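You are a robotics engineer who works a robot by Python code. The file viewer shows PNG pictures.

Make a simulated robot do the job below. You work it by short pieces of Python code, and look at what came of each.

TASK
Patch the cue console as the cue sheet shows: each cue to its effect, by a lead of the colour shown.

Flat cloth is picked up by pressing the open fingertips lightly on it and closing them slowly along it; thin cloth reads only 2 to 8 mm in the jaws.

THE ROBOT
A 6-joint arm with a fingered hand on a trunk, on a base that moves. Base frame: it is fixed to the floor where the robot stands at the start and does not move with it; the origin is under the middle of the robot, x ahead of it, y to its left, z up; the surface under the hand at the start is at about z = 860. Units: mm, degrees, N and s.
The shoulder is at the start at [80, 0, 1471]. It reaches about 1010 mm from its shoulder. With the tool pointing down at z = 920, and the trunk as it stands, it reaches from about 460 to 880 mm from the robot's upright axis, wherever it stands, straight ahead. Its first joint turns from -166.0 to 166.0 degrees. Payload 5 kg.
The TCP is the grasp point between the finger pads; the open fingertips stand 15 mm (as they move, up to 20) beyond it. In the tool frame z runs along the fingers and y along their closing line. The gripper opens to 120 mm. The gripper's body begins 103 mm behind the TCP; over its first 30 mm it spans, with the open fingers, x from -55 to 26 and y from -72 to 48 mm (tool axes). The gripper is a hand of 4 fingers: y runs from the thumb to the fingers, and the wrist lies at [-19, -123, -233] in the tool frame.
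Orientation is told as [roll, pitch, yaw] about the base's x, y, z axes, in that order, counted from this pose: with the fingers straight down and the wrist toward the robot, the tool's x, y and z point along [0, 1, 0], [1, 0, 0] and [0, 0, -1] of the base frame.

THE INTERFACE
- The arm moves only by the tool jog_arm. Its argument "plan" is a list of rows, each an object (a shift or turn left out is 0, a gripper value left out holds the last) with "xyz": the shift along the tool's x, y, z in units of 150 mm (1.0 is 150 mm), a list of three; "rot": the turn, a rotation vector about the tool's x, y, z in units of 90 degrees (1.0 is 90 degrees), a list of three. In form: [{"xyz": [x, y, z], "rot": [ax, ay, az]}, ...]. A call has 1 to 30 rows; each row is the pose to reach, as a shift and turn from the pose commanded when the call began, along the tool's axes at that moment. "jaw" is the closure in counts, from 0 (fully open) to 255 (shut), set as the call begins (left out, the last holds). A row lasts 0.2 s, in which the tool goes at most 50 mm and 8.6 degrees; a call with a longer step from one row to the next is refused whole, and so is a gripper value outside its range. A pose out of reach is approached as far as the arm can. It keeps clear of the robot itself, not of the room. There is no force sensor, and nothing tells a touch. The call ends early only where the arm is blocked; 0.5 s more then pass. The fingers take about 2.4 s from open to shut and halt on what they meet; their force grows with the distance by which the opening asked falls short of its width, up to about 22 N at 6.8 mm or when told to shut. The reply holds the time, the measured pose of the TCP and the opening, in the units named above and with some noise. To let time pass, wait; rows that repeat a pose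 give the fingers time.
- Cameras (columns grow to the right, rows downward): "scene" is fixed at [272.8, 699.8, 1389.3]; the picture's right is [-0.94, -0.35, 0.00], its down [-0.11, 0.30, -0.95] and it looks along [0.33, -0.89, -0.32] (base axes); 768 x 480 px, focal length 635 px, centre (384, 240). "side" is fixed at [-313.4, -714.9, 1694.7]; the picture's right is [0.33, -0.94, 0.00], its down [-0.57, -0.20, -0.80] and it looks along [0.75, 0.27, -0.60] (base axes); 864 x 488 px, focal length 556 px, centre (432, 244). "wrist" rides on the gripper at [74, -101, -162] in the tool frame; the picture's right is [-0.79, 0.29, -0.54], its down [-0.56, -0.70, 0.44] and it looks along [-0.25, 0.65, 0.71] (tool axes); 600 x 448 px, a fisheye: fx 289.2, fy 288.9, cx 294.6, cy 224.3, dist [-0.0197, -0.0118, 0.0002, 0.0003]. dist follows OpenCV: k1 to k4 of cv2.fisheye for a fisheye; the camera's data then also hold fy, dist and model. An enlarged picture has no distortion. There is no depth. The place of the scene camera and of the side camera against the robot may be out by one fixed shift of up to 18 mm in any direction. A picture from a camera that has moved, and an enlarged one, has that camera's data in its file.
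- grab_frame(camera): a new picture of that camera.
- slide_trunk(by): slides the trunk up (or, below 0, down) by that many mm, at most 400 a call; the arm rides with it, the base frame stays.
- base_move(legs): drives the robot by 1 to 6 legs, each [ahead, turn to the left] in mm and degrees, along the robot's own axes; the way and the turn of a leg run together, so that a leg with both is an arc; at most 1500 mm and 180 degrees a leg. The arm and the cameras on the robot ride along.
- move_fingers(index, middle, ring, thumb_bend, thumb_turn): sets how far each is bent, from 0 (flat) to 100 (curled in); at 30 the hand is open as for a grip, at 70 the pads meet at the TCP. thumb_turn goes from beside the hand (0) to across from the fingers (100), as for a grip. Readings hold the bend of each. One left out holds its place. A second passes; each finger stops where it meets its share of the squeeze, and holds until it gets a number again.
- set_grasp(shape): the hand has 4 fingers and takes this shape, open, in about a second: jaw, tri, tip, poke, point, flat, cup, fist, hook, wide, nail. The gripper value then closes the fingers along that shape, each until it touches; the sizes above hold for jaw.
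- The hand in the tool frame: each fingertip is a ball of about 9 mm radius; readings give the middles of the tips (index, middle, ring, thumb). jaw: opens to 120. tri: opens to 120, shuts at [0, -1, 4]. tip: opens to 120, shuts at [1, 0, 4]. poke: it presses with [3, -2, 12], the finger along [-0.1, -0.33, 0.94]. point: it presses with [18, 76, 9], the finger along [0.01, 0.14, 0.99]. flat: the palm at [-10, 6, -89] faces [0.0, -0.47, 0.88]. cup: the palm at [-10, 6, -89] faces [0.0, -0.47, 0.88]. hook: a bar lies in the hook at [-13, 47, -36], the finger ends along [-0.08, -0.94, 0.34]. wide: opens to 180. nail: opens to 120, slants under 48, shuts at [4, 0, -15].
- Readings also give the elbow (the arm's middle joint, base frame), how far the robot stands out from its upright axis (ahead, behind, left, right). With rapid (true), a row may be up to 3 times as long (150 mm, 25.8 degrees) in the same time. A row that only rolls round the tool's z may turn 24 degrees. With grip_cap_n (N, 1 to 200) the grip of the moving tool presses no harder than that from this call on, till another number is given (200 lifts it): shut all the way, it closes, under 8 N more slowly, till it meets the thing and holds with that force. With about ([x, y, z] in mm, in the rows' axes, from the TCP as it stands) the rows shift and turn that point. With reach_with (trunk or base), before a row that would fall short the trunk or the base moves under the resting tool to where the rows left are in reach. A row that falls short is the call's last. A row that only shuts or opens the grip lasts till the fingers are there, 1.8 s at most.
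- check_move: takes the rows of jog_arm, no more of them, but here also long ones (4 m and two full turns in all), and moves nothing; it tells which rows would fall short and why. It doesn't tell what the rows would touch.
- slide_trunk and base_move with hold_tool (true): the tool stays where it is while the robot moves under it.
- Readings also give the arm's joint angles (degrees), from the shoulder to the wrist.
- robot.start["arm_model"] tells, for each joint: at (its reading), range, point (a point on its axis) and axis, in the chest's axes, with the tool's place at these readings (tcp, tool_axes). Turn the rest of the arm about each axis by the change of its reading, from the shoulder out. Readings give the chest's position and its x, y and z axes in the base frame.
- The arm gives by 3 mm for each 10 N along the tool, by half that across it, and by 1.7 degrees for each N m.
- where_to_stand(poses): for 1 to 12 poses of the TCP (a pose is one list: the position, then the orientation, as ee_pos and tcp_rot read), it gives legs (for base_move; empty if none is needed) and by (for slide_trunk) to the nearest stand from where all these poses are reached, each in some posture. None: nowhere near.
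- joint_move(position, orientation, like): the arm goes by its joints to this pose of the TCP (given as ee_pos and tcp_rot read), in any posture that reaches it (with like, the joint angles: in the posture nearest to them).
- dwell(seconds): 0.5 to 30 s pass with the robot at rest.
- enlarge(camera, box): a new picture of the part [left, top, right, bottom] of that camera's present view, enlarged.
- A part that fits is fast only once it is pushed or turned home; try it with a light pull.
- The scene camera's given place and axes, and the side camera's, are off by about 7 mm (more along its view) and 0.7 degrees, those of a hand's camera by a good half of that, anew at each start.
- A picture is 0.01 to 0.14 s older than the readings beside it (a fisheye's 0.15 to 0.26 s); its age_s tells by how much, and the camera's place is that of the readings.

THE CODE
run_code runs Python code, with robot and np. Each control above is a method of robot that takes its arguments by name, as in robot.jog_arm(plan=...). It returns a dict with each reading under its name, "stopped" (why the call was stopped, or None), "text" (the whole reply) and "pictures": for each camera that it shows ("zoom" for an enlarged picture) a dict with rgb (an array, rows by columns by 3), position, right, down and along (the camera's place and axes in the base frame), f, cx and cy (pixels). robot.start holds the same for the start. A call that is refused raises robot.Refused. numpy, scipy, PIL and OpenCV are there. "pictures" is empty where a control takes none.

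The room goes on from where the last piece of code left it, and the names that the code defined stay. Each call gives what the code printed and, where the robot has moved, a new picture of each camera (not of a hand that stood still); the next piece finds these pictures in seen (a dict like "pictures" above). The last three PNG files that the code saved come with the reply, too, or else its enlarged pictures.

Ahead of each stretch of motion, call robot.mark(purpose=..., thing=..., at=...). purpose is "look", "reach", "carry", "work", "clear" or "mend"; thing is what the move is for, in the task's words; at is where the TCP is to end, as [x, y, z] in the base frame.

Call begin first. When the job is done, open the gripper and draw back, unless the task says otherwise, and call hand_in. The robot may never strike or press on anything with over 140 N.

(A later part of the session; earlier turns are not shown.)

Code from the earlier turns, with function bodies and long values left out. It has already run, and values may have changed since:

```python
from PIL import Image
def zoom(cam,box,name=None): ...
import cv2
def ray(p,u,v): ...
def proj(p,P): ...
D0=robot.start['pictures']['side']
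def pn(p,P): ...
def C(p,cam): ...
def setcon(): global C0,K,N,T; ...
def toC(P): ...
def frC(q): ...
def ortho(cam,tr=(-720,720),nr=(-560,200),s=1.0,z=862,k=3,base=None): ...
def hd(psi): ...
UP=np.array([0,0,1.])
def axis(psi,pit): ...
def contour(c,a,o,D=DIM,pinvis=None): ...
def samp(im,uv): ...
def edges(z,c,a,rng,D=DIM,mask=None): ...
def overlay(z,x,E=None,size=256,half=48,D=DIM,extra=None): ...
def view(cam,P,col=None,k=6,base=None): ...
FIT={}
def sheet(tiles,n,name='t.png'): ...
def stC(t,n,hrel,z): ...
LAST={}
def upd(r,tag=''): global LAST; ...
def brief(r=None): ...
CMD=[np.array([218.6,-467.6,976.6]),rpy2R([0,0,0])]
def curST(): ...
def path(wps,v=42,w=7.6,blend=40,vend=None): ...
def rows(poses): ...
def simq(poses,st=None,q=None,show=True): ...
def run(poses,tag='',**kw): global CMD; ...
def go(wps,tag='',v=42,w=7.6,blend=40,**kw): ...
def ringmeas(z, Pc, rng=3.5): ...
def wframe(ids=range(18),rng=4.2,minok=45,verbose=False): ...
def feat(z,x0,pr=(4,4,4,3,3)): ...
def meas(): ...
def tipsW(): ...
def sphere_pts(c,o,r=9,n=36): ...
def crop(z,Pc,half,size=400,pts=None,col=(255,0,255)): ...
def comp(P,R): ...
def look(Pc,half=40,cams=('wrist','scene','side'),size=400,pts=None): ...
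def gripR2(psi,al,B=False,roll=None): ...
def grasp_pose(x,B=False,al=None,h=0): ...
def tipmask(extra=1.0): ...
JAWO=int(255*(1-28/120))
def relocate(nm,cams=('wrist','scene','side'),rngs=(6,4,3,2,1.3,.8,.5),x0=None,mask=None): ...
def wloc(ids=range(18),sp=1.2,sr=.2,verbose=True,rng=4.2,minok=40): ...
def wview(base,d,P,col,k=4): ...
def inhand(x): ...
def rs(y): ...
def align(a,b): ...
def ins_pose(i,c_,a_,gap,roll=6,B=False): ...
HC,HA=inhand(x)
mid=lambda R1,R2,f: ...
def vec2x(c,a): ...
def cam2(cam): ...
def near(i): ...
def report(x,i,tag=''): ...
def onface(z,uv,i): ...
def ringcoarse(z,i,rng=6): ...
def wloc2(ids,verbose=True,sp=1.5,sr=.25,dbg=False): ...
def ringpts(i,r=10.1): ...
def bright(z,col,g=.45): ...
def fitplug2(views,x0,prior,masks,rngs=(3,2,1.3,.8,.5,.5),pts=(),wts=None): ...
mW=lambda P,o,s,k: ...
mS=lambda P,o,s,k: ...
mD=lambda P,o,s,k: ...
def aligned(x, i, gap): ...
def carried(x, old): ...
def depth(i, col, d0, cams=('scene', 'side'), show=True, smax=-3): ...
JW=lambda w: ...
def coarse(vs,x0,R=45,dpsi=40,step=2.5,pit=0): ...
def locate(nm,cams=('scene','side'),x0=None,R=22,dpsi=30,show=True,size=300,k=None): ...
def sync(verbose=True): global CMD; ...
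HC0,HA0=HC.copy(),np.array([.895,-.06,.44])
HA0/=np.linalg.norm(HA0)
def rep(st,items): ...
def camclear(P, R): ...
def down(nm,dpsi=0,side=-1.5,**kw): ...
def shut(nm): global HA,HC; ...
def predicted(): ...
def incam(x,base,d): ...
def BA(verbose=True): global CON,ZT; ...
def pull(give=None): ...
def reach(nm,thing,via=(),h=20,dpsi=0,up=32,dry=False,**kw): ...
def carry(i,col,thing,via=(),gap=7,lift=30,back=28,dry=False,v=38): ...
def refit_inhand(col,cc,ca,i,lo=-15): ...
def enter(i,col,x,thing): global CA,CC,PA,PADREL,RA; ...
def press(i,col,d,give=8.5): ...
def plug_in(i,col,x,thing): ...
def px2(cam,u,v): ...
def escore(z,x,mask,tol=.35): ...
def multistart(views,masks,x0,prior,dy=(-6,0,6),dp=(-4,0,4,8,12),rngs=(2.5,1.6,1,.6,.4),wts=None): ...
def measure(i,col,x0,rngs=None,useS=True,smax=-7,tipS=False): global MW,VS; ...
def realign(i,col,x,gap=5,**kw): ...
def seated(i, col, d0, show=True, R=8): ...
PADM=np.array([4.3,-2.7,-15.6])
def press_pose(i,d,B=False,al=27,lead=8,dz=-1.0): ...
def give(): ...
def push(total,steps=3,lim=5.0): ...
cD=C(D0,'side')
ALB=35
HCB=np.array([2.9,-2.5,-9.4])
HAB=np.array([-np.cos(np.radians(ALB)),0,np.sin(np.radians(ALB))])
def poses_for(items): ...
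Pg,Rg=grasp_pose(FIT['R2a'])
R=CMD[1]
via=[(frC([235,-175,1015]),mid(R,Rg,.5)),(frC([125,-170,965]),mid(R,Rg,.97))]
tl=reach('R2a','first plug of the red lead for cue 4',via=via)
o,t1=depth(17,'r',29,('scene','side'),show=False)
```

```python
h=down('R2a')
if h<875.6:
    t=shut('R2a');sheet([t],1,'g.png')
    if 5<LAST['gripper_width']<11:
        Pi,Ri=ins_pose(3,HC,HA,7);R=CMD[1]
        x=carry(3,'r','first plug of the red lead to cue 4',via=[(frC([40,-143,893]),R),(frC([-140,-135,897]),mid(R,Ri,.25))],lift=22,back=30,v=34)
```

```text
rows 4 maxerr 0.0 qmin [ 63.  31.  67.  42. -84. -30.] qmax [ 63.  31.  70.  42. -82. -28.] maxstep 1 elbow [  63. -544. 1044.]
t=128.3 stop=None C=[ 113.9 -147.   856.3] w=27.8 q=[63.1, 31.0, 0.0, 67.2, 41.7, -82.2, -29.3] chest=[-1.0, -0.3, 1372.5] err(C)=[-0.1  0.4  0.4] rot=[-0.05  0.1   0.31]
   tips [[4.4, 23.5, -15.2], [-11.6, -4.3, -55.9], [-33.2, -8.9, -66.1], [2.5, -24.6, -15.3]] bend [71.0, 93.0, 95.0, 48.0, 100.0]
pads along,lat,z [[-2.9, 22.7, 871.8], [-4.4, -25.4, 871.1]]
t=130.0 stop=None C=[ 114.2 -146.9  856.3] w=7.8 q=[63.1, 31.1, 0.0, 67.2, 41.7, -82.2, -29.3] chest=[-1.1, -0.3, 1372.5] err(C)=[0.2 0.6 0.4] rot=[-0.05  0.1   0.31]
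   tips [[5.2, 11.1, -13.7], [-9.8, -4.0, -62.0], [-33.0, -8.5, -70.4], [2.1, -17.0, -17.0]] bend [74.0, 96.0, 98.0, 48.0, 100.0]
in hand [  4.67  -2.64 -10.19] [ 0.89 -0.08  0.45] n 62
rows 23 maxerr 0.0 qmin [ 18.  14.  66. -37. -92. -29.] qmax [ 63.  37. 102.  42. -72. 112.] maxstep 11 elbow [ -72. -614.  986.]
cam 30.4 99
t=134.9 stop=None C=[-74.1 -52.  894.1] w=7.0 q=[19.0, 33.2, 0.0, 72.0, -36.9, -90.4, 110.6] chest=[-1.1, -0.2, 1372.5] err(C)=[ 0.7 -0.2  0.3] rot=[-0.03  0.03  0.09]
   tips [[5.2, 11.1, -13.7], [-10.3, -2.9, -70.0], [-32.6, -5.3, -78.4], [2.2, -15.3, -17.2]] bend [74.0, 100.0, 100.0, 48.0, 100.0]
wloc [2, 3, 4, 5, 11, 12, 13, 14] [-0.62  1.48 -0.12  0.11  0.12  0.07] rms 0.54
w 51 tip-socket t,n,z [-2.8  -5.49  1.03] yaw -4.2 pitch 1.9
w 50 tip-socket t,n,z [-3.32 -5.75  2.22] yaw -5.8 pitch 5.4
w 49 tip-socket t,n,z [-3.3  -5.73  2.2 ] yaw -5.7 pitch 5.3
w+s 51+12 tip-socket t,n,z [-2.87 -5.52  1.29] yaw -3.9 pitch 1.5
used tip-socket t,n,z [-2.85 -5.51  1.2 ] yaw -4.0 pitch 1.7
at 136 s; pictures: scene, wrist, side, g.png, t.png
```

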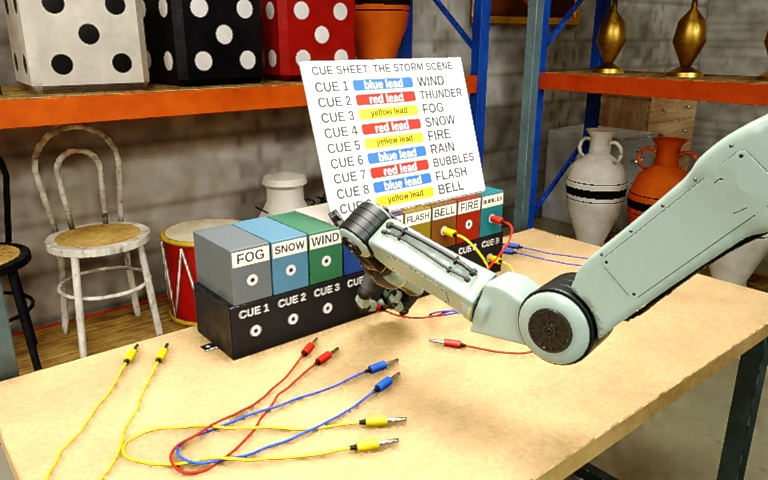

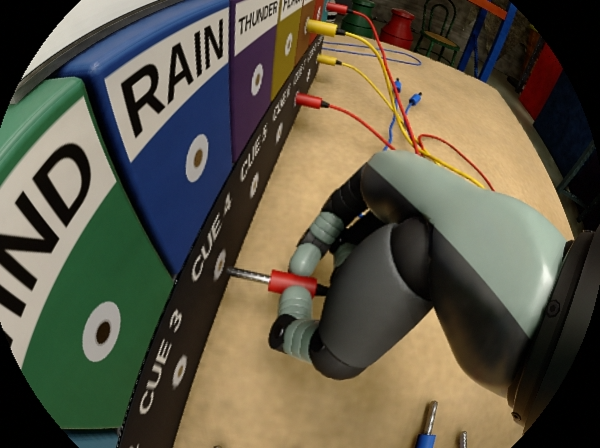

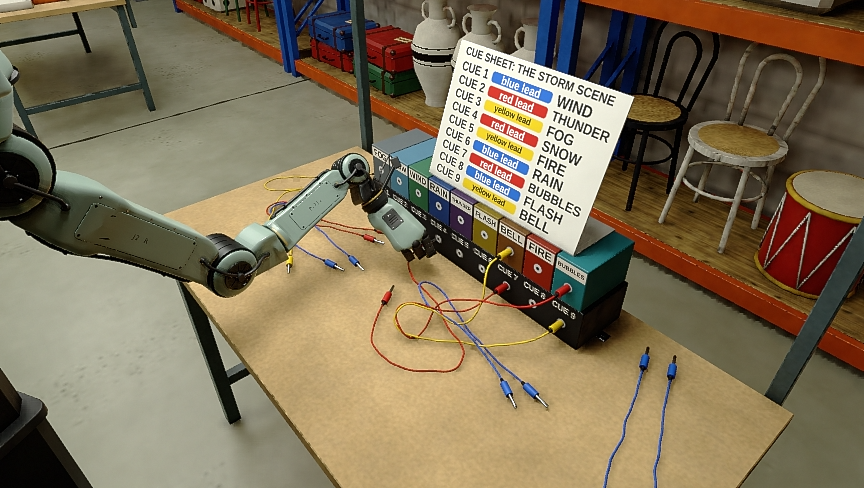

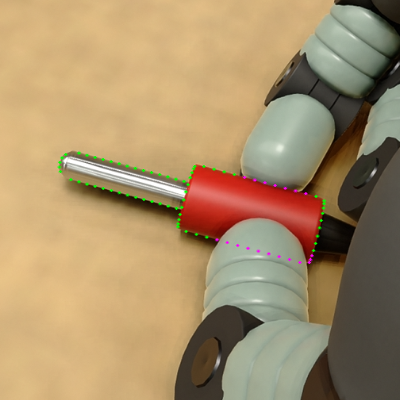

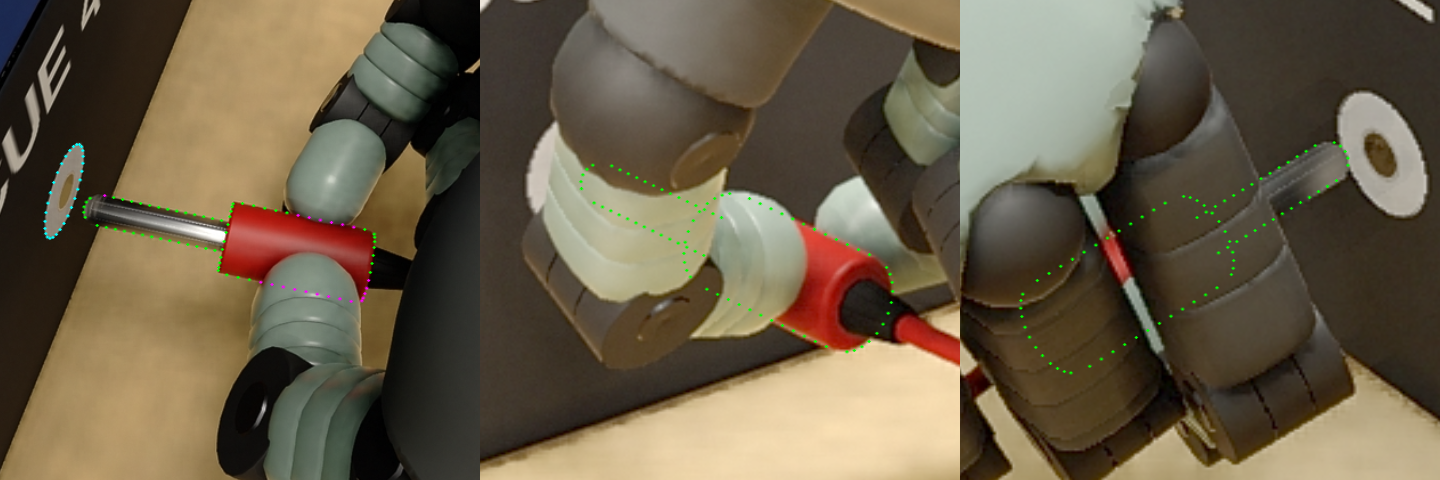

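```python
D1=15.5
def press(i,col,d,B=False,al=27,lead=8):
    P,R=CMD;P2,R2=press_pose(i,d,B,al,lead);e=(meas()[0]-P);e-=N*(e@N)
    pad0=P+R@PADM;pad2=P2+R2@PADM;ps=[]
    for f,g in((.04,0),(.18,.1),(.5,.45),(.85,.85),(1,1)):
        Rm=mid(R,R2,g);pad=pad0+N*((pad2-pad0)@N)*f+((pad2-pad0)-N*((pad2-pad0)@N))*g;ps.append((pad-Rm@PADM,Rm))
    run(ps,'behind',jaw=JW(15))
    run([tuple(CMD)],'close',jaw=255,grip_cap_n=4)
    return drive(i,col)
def drive(i,col,end=-29.5,lim=8.3):
    P,R=CMD;n0=(P+R@PADM-K[i])@N;total=end-n0;steps=max(1,int(np.ceil(total/9.5)));lat=np.zeros(3);done=0
    for k in range(steps):
        L=total/steps;e=meas()[0]-CMD[0];e-=N*(e@N);new=np.clip(-.7*e,-2.2,2.2)
        run([(P+N*(done+L*f)+lat+(new-lat)*f,R) for f in(.35,.75,1)],'push');lat=new;done+=L
        if k<steps-1 and give()>lim: print('RESISTS: give %.1f'%give());break
    upd(robot.dwell(seconds=0.5))
    return float(np.clip((meas()[0]+R@PADM-K[i])@N+67,5,29.5))
def plug_in(i,col,x,thing):
    d,ang,t=enter(i,col,x,thing);tl=[cv2.resize(t,(450,450))];d=d+.7-max(0,give());print('depth about %.1f'%d)
    if d>8 and ang<6:
        d=press(i,col,d);tl+=seated(i,col,d,show=False,R=4)[3]
    sheet(tl,3)
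plug_in(3,'r',x,'plug the red lead into cue 4')
```

```text
pads rel t,n,z [-0.4  -5.    4.12]
t=137.5 stop=None C=[-74.4 -32.4 894.6] w=6.7 q=[18.8, 39.3, 0.0, 61.6, -37.6, -90.7, 115.4] chest=[-1.2, -0.2, 1372.5] err(C)=[ 0.7 -1.1  0.7] rot=[-0.08 -0.03 -0.05]
   tips [[5.2, 11.1, -13.7], [-10.3, -2.9, -70.0], [-32.6, -5.3, -78.4], [2.2, -15.3, -17.2]] bend [74.0, 100.0, 100.0, 48.0, 100.0]
slip -1.1 (fit -1.0) ang 0.1 n 39
depth about 13.3
t=139.7 stop=None C=[-71.9 -55.4 888. ] w=15.2 q=[16.6, 34.7, 0.0, 66.4, -43.7, -91.4, 115.9] chest=[-1.2, -0.1, 1372.5] err(C)=[ 1.2 -0.5 -0.4] rot=[0.21 0.   0.46]
   tips [[3.9, 17.5, -14.4], [-10.5, -3.4, -56.0], [-33.3, -7.9, -65.4], [2.2, -17.2, -17.5]] bend [73.0, 93.0, 95.0, 48.0, 100.0]
t=141.2 stop=None C=[-72.  -55.4 888.1] w=0.6 q=[16.6, 34.8, 0.0, 66.4, -43.6, -91.4, 115.9] chest=[-1.2, -0.1, 1372.5] err(C)=[ 1.1 -0.5 -0.3] rot=[0.21 0.   0.46]
   tips [[5.6, 8.4, -14.3], [-11.5, -3.9, -61.2], [-32.5, -7.8, -70.6], [3.4, -13.2, -16.5]] bend [75.0, 96.0, 98.0, 49.0, 100.0]
t=142.3 stop=None C=[-74.6 -48.1 890.2] w=0.9 q=[16.7, 36.2, 0.0, 63.8, -43.6, -90.7, 116.7] chest=[0.6, 0.8, 1374.2] err(C)=[-0.7 -2.6  1.7] rot=[0.17 0.   0.55]
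   tips [[5.6, 8.4, -14.3], [-10.9, -2.8, -64.5], [-33.1, -7.0, -74.0], [0.8, -13.3, -17.0]] bend [75.0, 98.0, 100.0, 49.0, 100.0]
t=143.3 stop=None C=[-73.  -41.5 888.9] w=1.4 q=[16.9, 37.3, 0.0, 61.5, -43.7, -89.5, 117.1] chest=[0.2, 1.3, 1374.2] err(C)=[-0.4 -5.4  1.7] rot=[-0.05 -0.1   0.1 ]
   tips [[5.8, 8.9, -13.7], [-10.9, -2.8, -64.5], [-33.1, -7.0, -74.0], [-0.5, -12.4, -16.5]] bend [75.0, 98.0, 100.0, 48.0, 100.0]
t=144.2 stop=None C=[-72.5 -32.9 888.7] w=1.6 q=[17.1, 39.0, 0.0, 58.3, -43.7, -88.5, 117.9] chest=[-1.5, 1.9, 1372.9] err(C)=[ 0.3 -6.3  1.5] rot=[ 0.04 -0.1   0.15]
   tips [[5.8, 8.9, -13.7], [-10.9, -2.8, -64.5], [-33.1, -7.0, -74.0], [-0.5, -12.4, -16.5]] bend [75.0, 98.0, 100.0, 48.0, 100.0]
wloc [2, 3, 4, 11, 12, 13] [ 0.02  1.37 -0.38  0.04  0.07  0.05] rms 0.55
depth 30.0  at the mouth t 0.10 z 0.42  yaw -2.5 pitch 2.8 n [29, 0]
pads rel socket t,n,z [[11.2, -35.6, -2.2], [-10.9, -39.4, -2.5]]
at 145 s; pictures: scene, wrist, side, t.png
```

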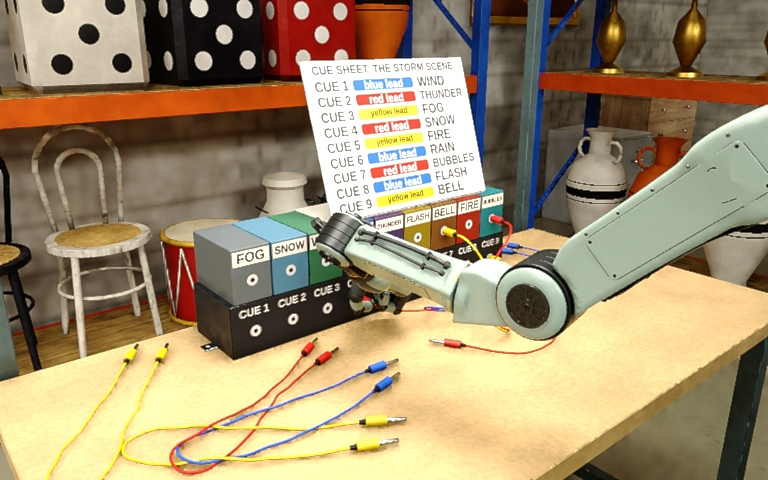

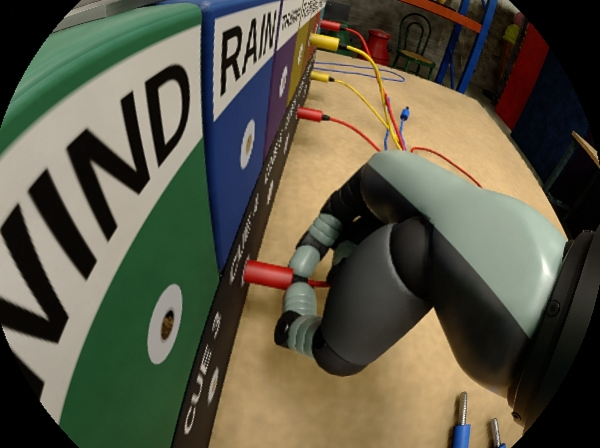

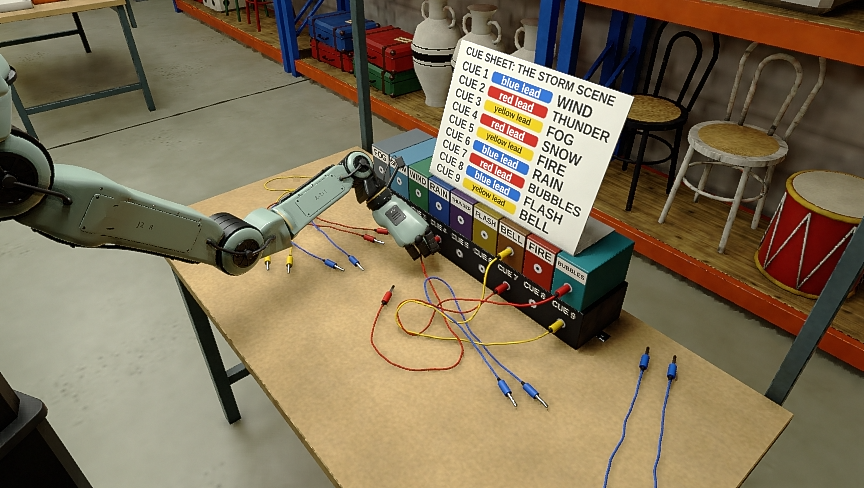

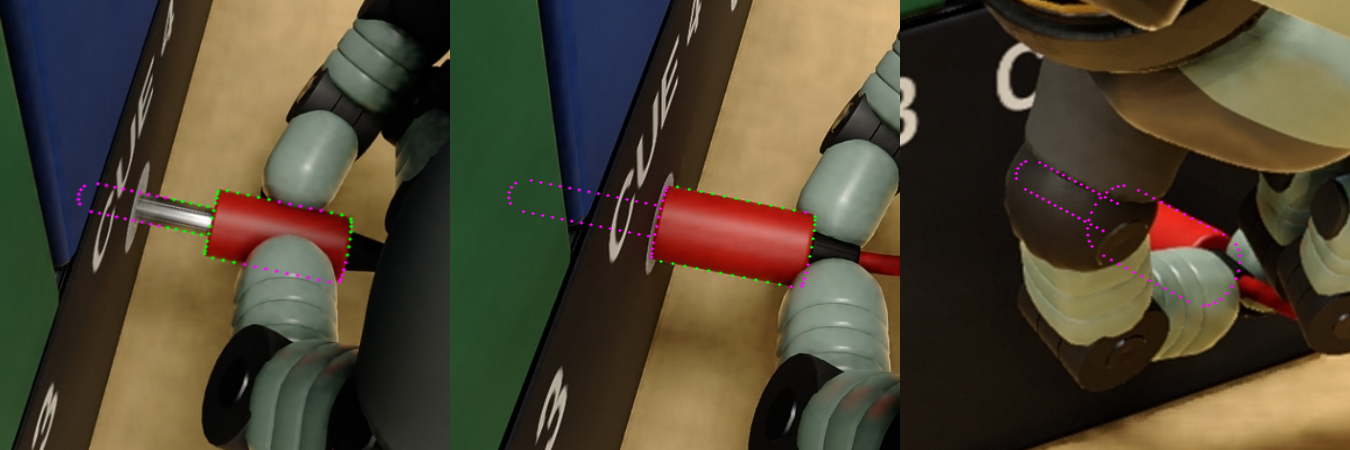

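```python
Image.fromarray(ortho('side',tr=(-150,720),nr=(-540,180),s=1.2)).save('o2.png')
tl=[]
a=px2('side',530,390);tl+=locate('B2a',('side',),x0=(a[0],a[1],95),show=False,size=300)
a=px2('side',506,387);tl+=locate('B2b',('side',),x0=(a[0],a[1],110),show=False,size=300)
tl+=locate('R2b',show=False,size=300)
sheet(tl,4)
rep(curST(),['B2bB','B2aB'])
```

```text
B2a ('side',) [ 361.76 -149.37  867.5 ] psi 95.4 score 1.43 n [69] moved 61.9
B2b ('side',) [ 325.96 -182.39  867.5 ] psi 107.5 score 1.41 n [75] moved 131.3
R2b ('scene', 'side') [ -19.32 -201.73  867.54] psi -31.9 score 1.41 n [62, 59] moved 2.3
   B2bB: [58, 25, 79, -23, -60, -19] elbow [  26. -567. 1021.]
   B2aB: [63, 30, 70, -10, -52, -37] elbow [  58. -549. 1041.]
at 145 s; pictures: o2.png, t.png
```

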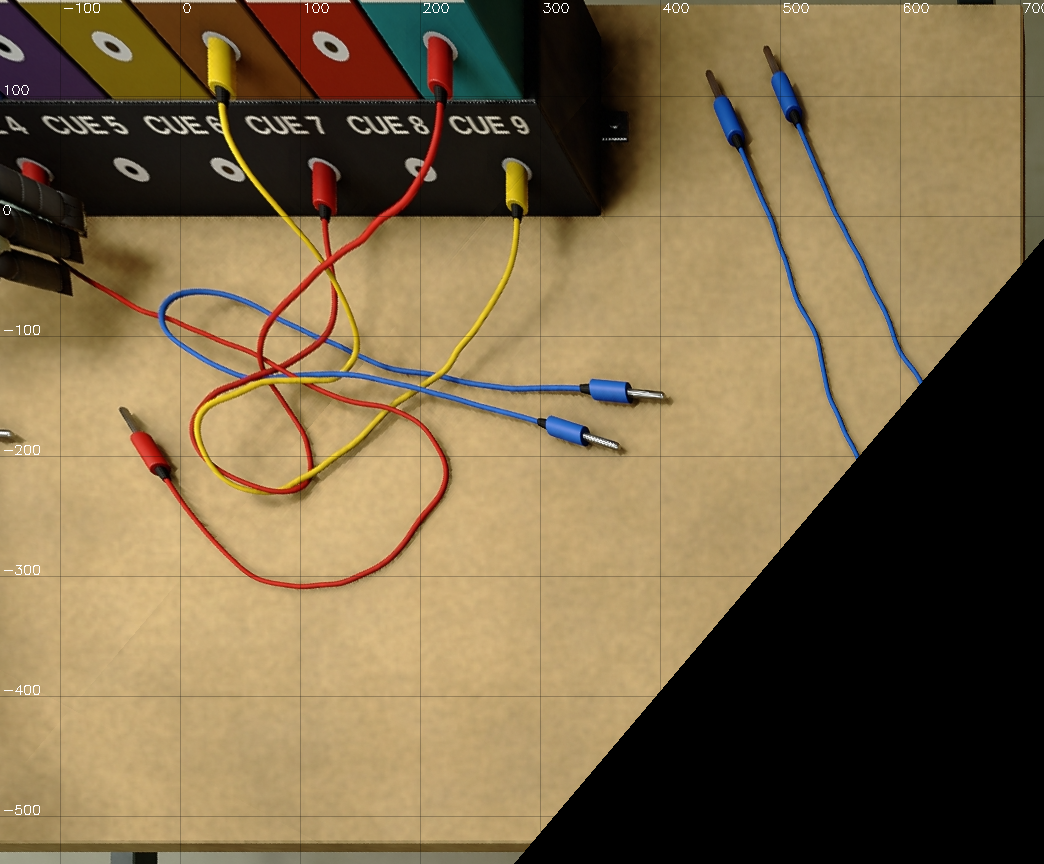

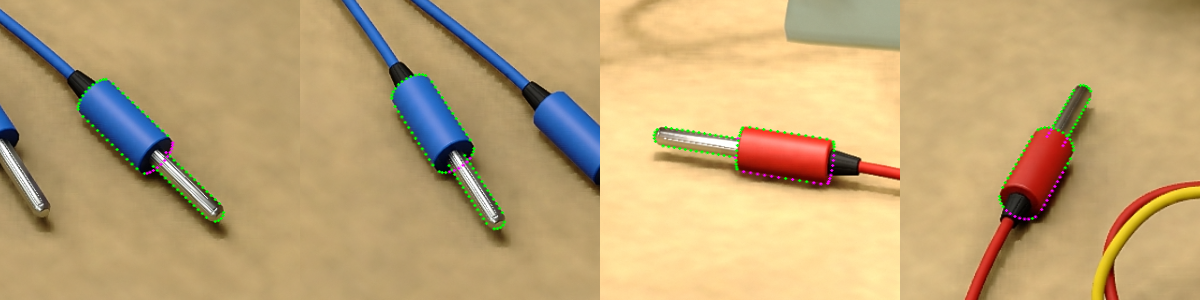

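```python
ALB=33
def reach(nm,thing,via=(),h=20,dpsi=0,up=32,dry=False,loc=True,**kw):
    x=FIT[nm].copy();x[3]+=dpsi;Pg,Rg=grasp_pose(x,h=h,**kw);P,R=CMD
    ps=[(P,R)]+path([(P+UP*up-N*10,R)]+list(via)+[(Pg+UP*25,Rg),(Pg,Rg)],v=42,blend=25)
    Q,e=simq(ps+[grasp_pose(x,**kw)]);print('cam',min(camclear(*p)[0] for p in ps+[grasp_pose(x,**kw)]),min(camclear(*p)[1] for p in ps))
    if dry: return ps
    assert e<2 and Q[:,3].min()>18
    robot.mark(purpose='reach',thing=thing,at=FIT[nm][:3].round().tolist())
    r=run(ps,'reach',jaw=JAWO);upd(robot.dwell(seconds=0.5))
    if loc: return locate(nm,('wrist',),R=6,dpsi=5,size=400,show=False)
BACK=4.5
Pg,Rg=grasp_pose(FIT['B2b'],B=True,al=ALB);R=CMD[1]
via=[(frC([20,-190,950]),mid(R,Rg,.35)),(frC([260,-200,945]),mid(R,Rg,.95))]
reach('B2b','',via=via,dry=True,B=True,al=ALB)
pull();keep=FIT['B2b'].copy()
tl=reach('B2b','first plug of the blue lead for cue 6',via=via,B=True,al=ALB)
o,t1=depth(3,'r',29,('scene','side'),show=False);sheet(tl+[cv2.resize(t,(400,400)) for t in t1],3)
```

```text
rows 20 maxerr 0.0 qmin [ 17.  17.  56. -45. -99. -21.] qmax [ 59.  40. 107. -20. -61. 119.] maxstep 12 elbow [ -69. -591.  996.]
cam 12.6 99
t=145.9 stop=None C=[-72.9 -36.1 887.6] w=0.7 q=[17.0, 37.9, 0.0, 60.6, -43.6, -89.2, 117.2] chest=[0.6, -0.0, 1373.7] err(C)=[-0.   1.2  0.4] rot=[ 0.13 -0.1  -0.03]
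   tips [[5.0, 7.8, -13.4], [-10.9, -4.1, -67.3], [-33.0, -5.7, -75.3], [2.1, -14.2, -16.0]] bend [75.0, 99.0, 100.0, 49.0, 100.0]
rows 20 maxerr 0.0 qmin [ 17.  17.  61. -45. -99. -21.] qmax [ 59.  38. 107. -20. -61. 117.] maxstep 11 elbow [ -69. -591.  996.]
cam 23.3 99
t=150.8 stop=None C=[ 332.6 -185.2  880.3] w=28.8 q=[58.6, 25.3, 0.0, 82.0, -20.6, -63.7, -20.6] chest=[0.4, -0.1, 1373.7] err(C)=[-0.  -1.1 -0. ] rot=[ 0.1  -0.2  -0.03]
   tips [[3.0, 24.3, -14.5], [-12.0, -4.4, -56.2], [-32.6, -9.5, -65.3], [2.2, -24.1, -16.2]] bend [71.0, 93.0, 95.0, 48.0, 100.0]
B2b ('wrist',) [ 327.5  -182.84  867.5 ] psi 107.2 score 1.44 n [33] moved 1.6
scene depth 29.4 tilt [-0.43  0.75] n 20 44
side depth 29.9 tilt [-0.4   2.19] n 19 43
at 151 s; pictures: scene, wrist, side, t.png
```

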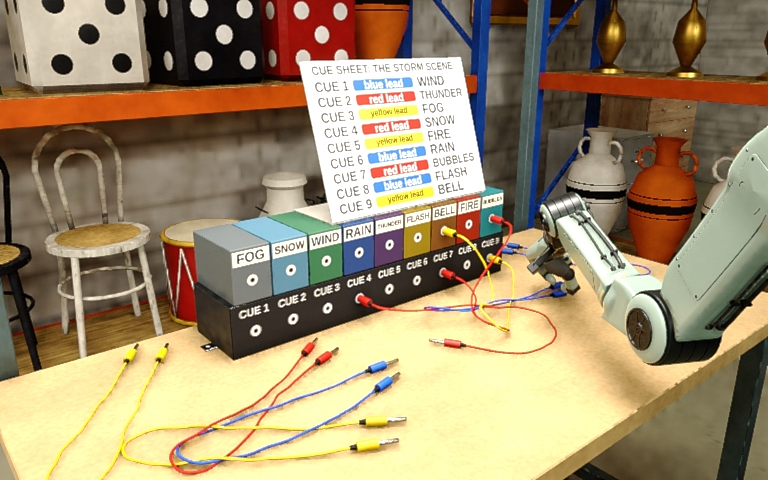

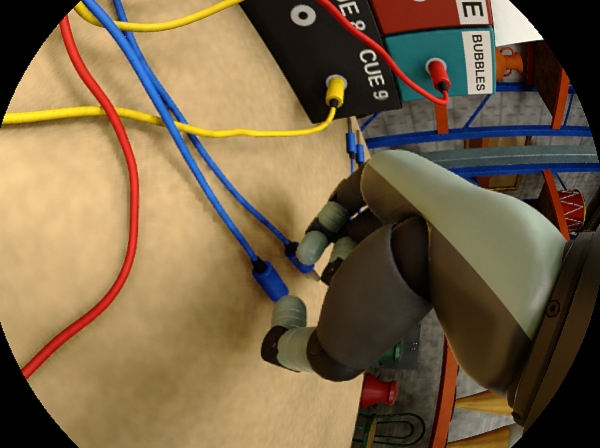

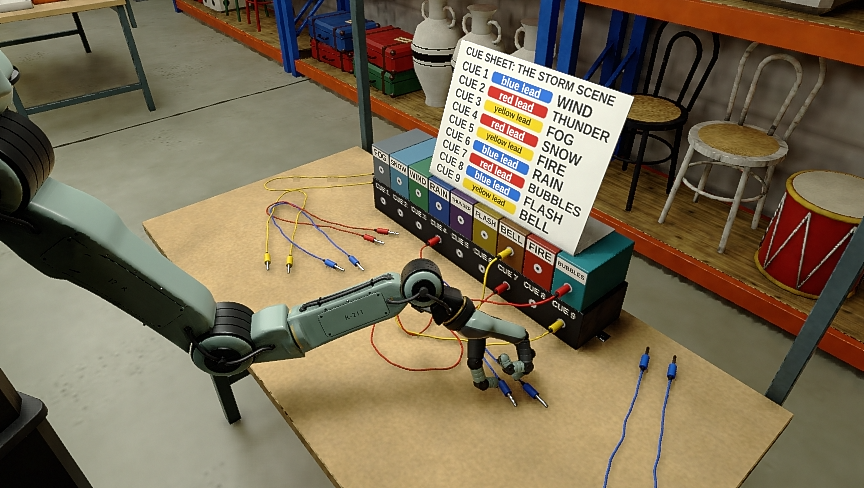

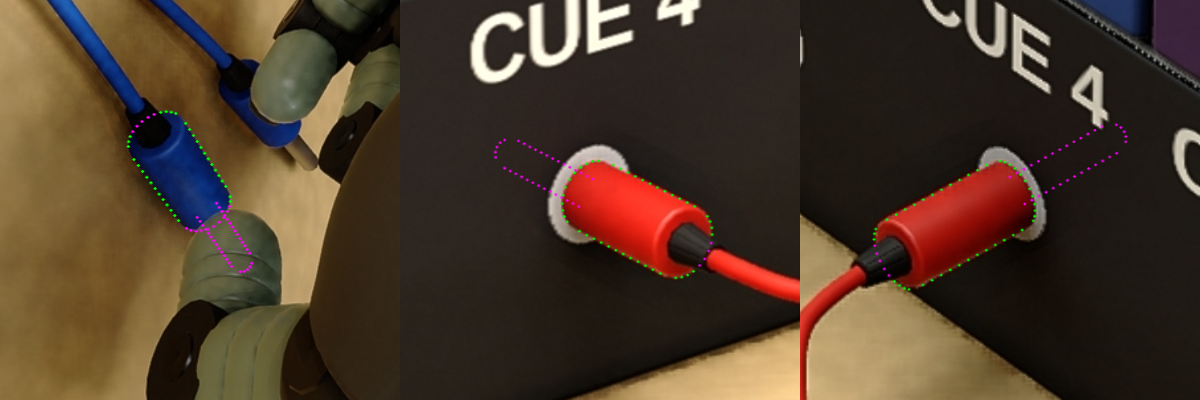

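```python
h=down('B2b',B=True,al=ALB)
if h<875.6:
    r=run([tuple(CMD)],'close',jaw=255,grip_cap_n=6)
    x0=FIT['B2b'];b=robot.grab_frame(camera='wrist')['pictures']['wrist']
    zw=view('wrist',x0[:3]+10*hd(x0[3]),'b',k=5,base=b);zd=view('side',x0[:3],'b');zs=view('scene',x0[:3],'b');tm=tipmask()
    m=lambda P,o,s,k:tm(P,o)
    xd,Ed=fitplug2([zd],x0,(5,5,.02,8,.02),[m],rngs=(5,3,2,1.3,.8,.5));print('side',toC(xd[:3]),xd[3:])
    xw,Ew=fitplug2([zw],xd,(5,5,.02,8,.02),[lambda P,o,s,k:tm(P,o)&(s<14)],rngs=(3,2,1.3,.8,.5));print('wrist',toC(xw[:3]),xw[3:])
    sheet([overlay(bright(zw,'b',.7),xw,Ew[0],700,32),overlay(zd,xd,Ed[0],700,45)],2)
```

```text
rows 4 maxerr 0.0 qmin [ 59.  25.  79. -21. -63. -20.] qmax [ 59.  25.  81. -20. -61. -20.] maxstep 1 elbow [  29. -567. 1021.]
t=152.5 stop=None C=[ 333.4 -184.7  862.1] w=28.9 q=[58.6, 24.9, 0.0, 79.4, -21.1, -60.7, -19.4] chest=[0.2, 0.2, 1373.7] err(C)=[-0.7 -0.1  1.8] rot=[ 0.07 -0.1   0.29]
   tips [[4.8, 24.7, -15.2], [-12.0, -4.4, -56.2], [-32.6, -9.5, -65.3], [2.2, -24.1, -16.2]] bend [71.0, 93.0, 95.0, 48.0, 100.0]
pads along,lat,z [[-6.1, -24.7, 872.3], [-4.7, 24.1, 874.4]]
t=154.2 stop=None C=[ 333.5 -184.9  862.2] w=8.1 q=[58.6, 24.9, 0.0, 79.5, -21.1, -60.7, -19.4] chest=[0.3, 0.2, 1373.7] err(C)=[-0.6 -0.2  1.9] rot=[ 0.07 -0.1   0.29]
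   tips [[5.4, 10.9, -13.7], [-11.6, -4.4, -62.4], [-33.4, -8.1, -71.0], [3.1, -17.5, -16.1]] bend [74.0, 96.0, 98.0, 48.0, 100.0]
side [ 325.67 -183.55  867.5 ] [106.22  -0.11]
wrist [ 325.76 -183.28  867.5 ] [106.72  -0.11]
at 154 s; pictures: scene, wrist, side, t.png
```

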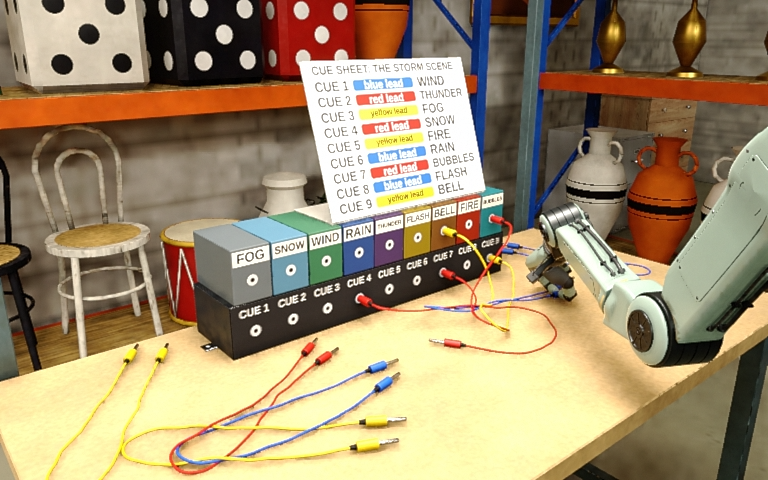

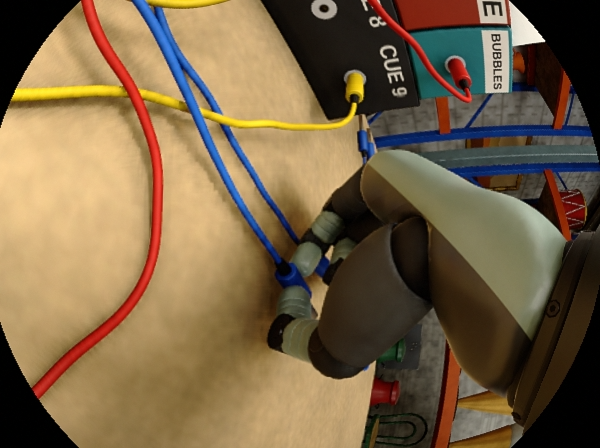

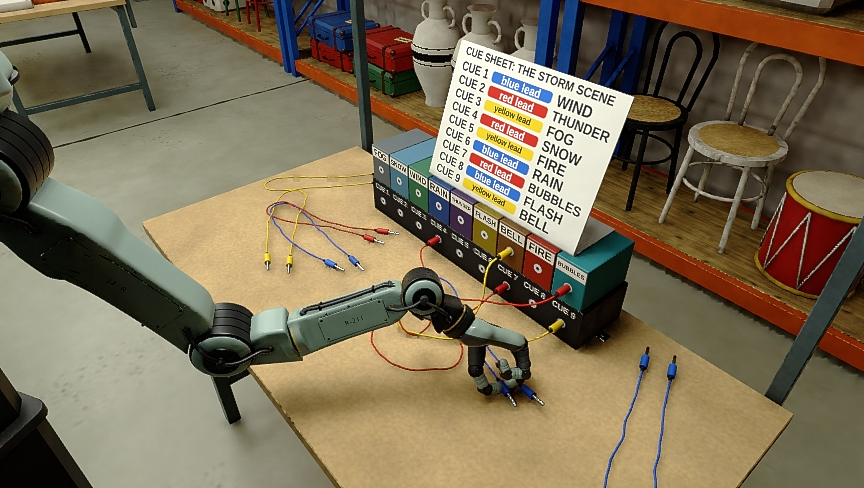

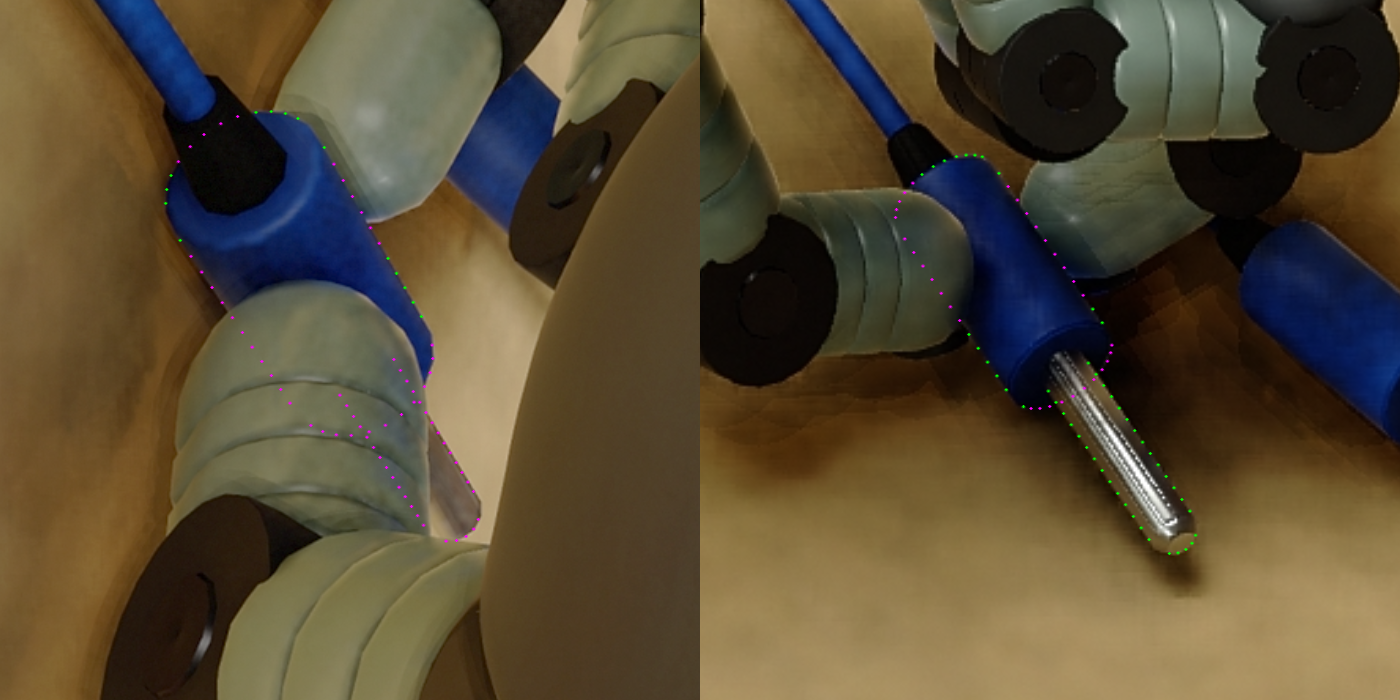

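```python
from matplotlib.path import Path as MP
def crop2n(z,x,pts,size=700,half=32):
    c=x[:3];a=axis(*x[3:]);ctr=proj(z,c+12*a);sc=z['f']/((c-z['position'])@z['along']);k=size/(2*half*sc)
    uv=(np.array(pts,float)-size/2)/k+ctr;return np.c_[(uv[:,0]-z['cx'])/z['f'],(uv[:,1]-z['cy'])/z['f']]
POLY_T=crop2n(zw,xw,[(222,312),(266,277),(332,273),(391,299),(422,346),(435,418),(437,528),(490,538),(490,900),(60,900),(120,560),(167,500),(172,388)])
POLY_M=crop2n(zw,xw,[(481,545),(489,470),(514,368),(549,277),(604,166),(700,50),(1200,50),(1200,900),(481,900)])
print(POLY_T[:3])
```

```text
Traceback (most recent call last):
  File "code77", line 1, in <module>
    from matplotlib.path import Path as MP
ModuleNotFoundError: No module named 'matplotlib'
at 154 s; pictures: none, as the robot has not moved
```

```python
def crop2n(z,x,pts,size=700,half=32):
    c=x[:3];a=axis(*x[3:]);ctr=proj(z,c+12*a);sc=z['f']/((c-z['position'])@z['along']);k=size/(2*half*sc)
    uv=(np.array(pts,float)-size/2)/k+ctr;return np.c_[(uv[:,0]-z['cx'])/z['f'],(uv[:,1]-z['cy'])/z['f']]
POLY_T=crop2n(zw,xw,[(222,312),(266,277),(332,273),(391,299),(422,346),(435,418),(437,528),(490,538),(490,900),(60,900),(120,560),(167,500),(172,388)])
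POLY_M=crop2n(zw,xw,[(481,545),(489,470),(514,368),(549,277),(604,166),(700,50),(1200,50),(1200,900),(481,900)])
def wmask(z):
    def m(P,o,s=None,k=None):
        q=pn(z,P)*1000
        return np.array([all(cv2.pointPolygonTest((pl*1000).astype(np.float32),(float(a),float(b)),False)<0 for pl in(POLY_T,POLY_M)) for a,b in q])
    return m
x,E=fitplug2([zw],xw,(5,5,.02,8,.02),[wmask(zw)],rngs=(1.3,.8,.5,.4));print(toC(x[:3]),x[3:],E[0][2].sum())
x1,E=fitplug2([zw],x,(3,3,3,8,8),[wmask(zw)],rngs=(1.3,.8,.5,.4));print('free',toC(x1[:3]),x1[3:],toC(x1[:3]+45*axis(*x1[3:]))-toC(x[:3]+45*axis(*x[3:])))
HC,HA=inhand(x);print(HC,HA)
def carry(i,col,thing,via=(),gap=7,lift=30,back=28,dry=False,v=38,B=False,meas_=True):
    Pi,Ri=ins_pose(i,HC,HA,gap,B=B);P,R=CMD
    first=[(P+UP*h,R) for h in(4,11)]
    save=list(CMD);CMD[0]=first[-1][0]
    ps=first+path([(P+UP*lift,R)]+list(via)+[(Pi-back*N+UP*3,Ri),(Pi,Ri)],v=v,blend=25);CMD[0]=save[0]
    end=[ins_pose(i,HC,HA,-16,B=B)]
    Q,e=simq(ps+end);print('cam',min(camclear(*p)[0] for p in ps+end),min(camclear(*p)[1] for p in ps+end))
    if dry: return ps
    assert e<2 and Q[:,3].min()>18
    robot.mark(purpose='carry',thing=thing,at=Pi.round().tolist())
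    r=run(ps,'carry');upd(robot.dwell(seconds=0.5))
    if LAST['gripper_width']<4: print('LOST THE PLUG');return None
    if meas_: return (measureB if B else measure)(i,col,predicted())
def measureB(i,col,x0,S=None,D=None):
    global MW,VS
    c=i%9;base,dW,obs=wloc2([j for j in range(18) if -3<=j%9-c<=1])
    zw=wview(base,dW,x0[:3]+10*N,col,5);zw=bright(zw,col,.7);mW=wmask(zw)
    zs=bright(view('scene',x0[:3]+15*N,col),col,.6);zd=bright(view('side',x0[:3]+25*N,col),col,.6)
    out=multistart([zw],[mW],x0,(2,2,2,8,8),dy=(-4,0,4),dp=(-3,0,3,7),rngs=(2,1.4,1,.6,.4));x,E=out[0][1:]
    for o in out[:3]: report(o[1],i,'w %.0f'%o[0])
    MW=(base,dW,obs,zw,E);VS=(zw,zs,zd);showB(i,x,E[0]);return x
def showB(i,x,e=None):
    zw,zs,zd=VS;tiles=[overlay(zw,x,e,600,34,extra=ringpts(i))]
    for z in(zs,zd): tiles.append(crop(z,x[:3]+17*axis(*x[3:]),36,600,contour(x[:3],axis(*x[3:]),z['position'])[0],(0,255,0)))
    sheet(tiles,3)
Pi,Ri=ins_pose(5,HC,HA,7,B=True);R=CMD[1]
x=carry(5,'b','first plug of the blue lead to cue 6',via=[(frC([230,-205,925]),mid(R,Ri,.4)),(frC([95,-140,925]),mid(R,Ri,.93))],lift=30,back=30,B=True)
```

```text
[ 325.75 -183.28  867.5 ] [106.45  -0.11] 31
free [ 327.21 -182.74  866.67] [107.03   0.45] [ 1.33  0.1  -0.39]
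[ 3.67 -0.79 -8.71] [-0.84  0.02  0.55]
rows 21 maxerr 0.0 qmin [  52.   16.   51.  -20.  -94. -124.] qmax [ 62.  46. 105.  41. -61. -20.] maxstep 11 elbow [   8. -622.  993.]
cam 162.7 99
t=158.6 stop=None C=[ 75.4 -42.1 899.6] w=6.1 q=[52.6, 41.6, 0.0, 58.8, 40.9, -85.4, -122.0] chest=[0.7, -0.2, 1373.7] err(C)=[-0.7  2.1 -0.3] rot=[-0.01  0.13  0.17]
   tips [[5.4, 10.9, -13.7], [-12.4, -3.4, -70.1], [-33.2, -5.3, -77.6], [3.1, -17.5, -16.1]] bend [74.0, 100.0, 100.0, 48.0, 100.0]
wloc [6, 11, 14] [ 0.93  0.23 -0.51 -0.04 -0.01 -0.03] rms 0.17
w 27 tip-socket t,n,z [ 2.41 -3.51  0.83] yaw 1.0 pitch -0.1
w 25 tip-socket t,n,z [ 1.8  -3.17  0.21] yaw 0.7 pitch -0.5
w 25 tip-socket t,n,z [ 1.72 -3.25  0.13] yaw 0.5 pitch -0.6
at 159 s; pictures: scene, wrist, side, t.png
```

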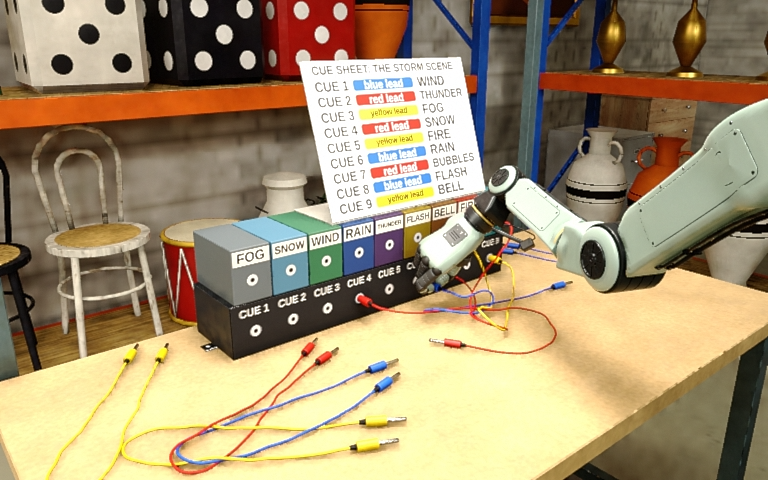

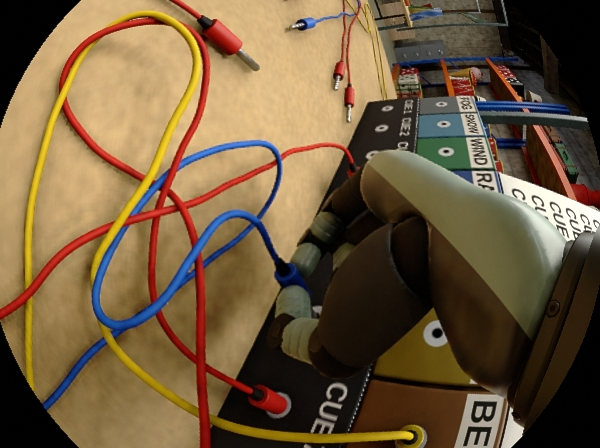

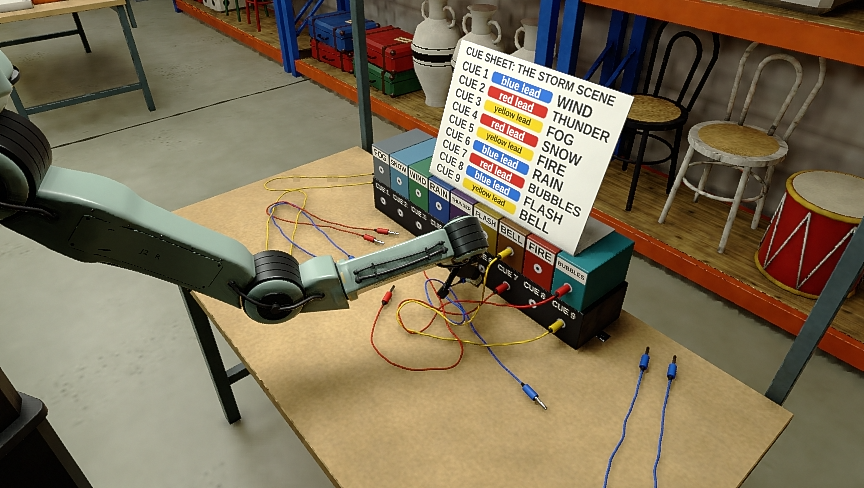

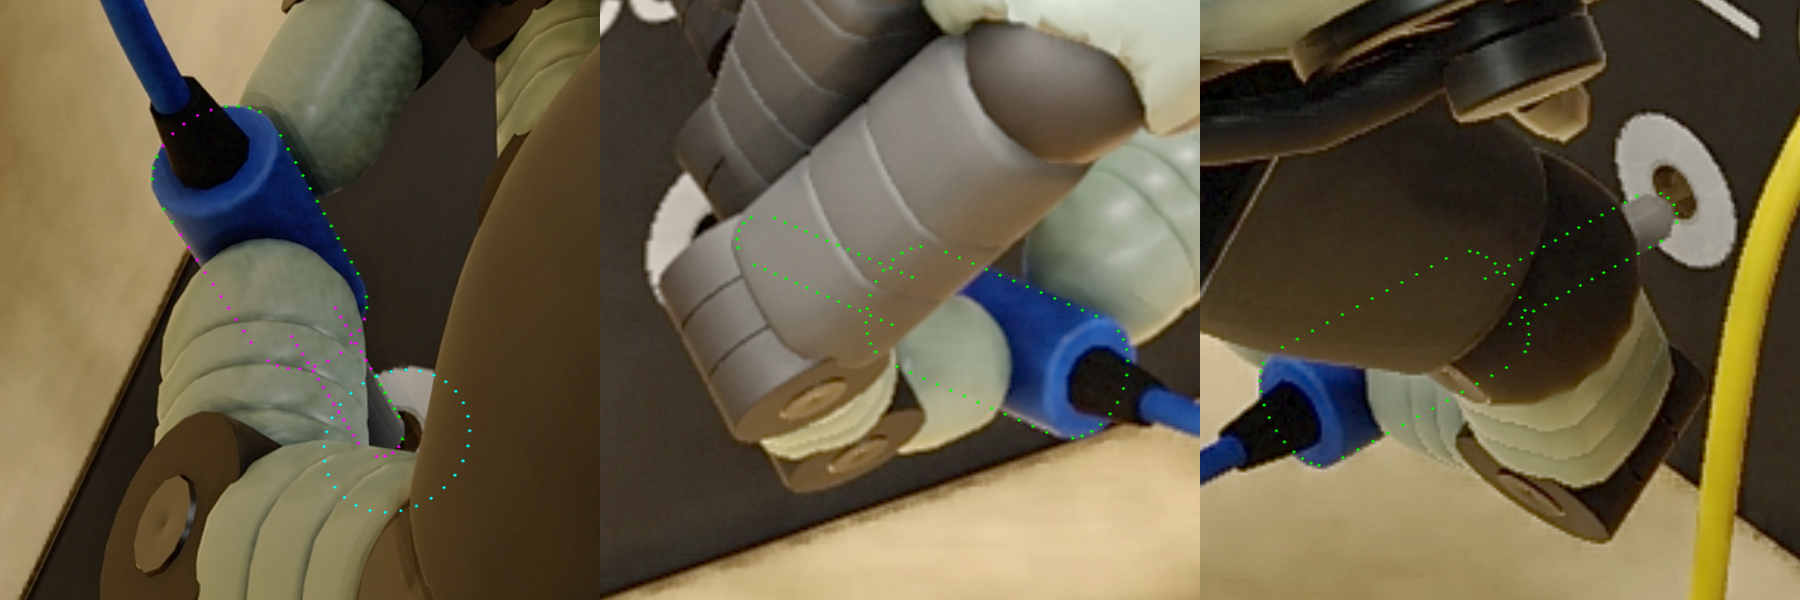

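```python
def jointB(i,x,S=(3,99),D=(-8,39.5),show=True):
    global MW
    zw,zs,zd=VS;ms=[wmask(zw),lambda P,o,s,k:(s<S[0])|(s>S[1]),lambda P,o,s,k:(s<D[0])|(s>D[1])]
    out=multistart([zw,zs,zd],ms,x,(2,2,2,5,5),dy=(-1.5,0,1.5),dp=(-1.5,0,1.5),rngs=(1.4,1,.6,.4))
    for o in out[:3]: report(o[1],i,'joint %.0f'%o[0])
    x,E=out[0][1:];print([round(escore(z,x,m,.25)) for z,m in zip(VS,ms)])
    if show: showB(i,x,E[0])
    return x
x=jointB(5,x)
```

```text
joint 60 tip-socket t,n,z [ 2.67 -4.04  1.01] yaw 0.9 pitch -0.4
joint 60 tip-socket t,n,z [ 2.64 -4.02  0.99] yaw 0.9 pitch -0.4
joint 59 tip-socket t,n,z [ 2.66 -3.99  1.  ] yaw 0.9 pitch -0.3
[29, 13, 18]
at 159 s; pictures: t.png
```

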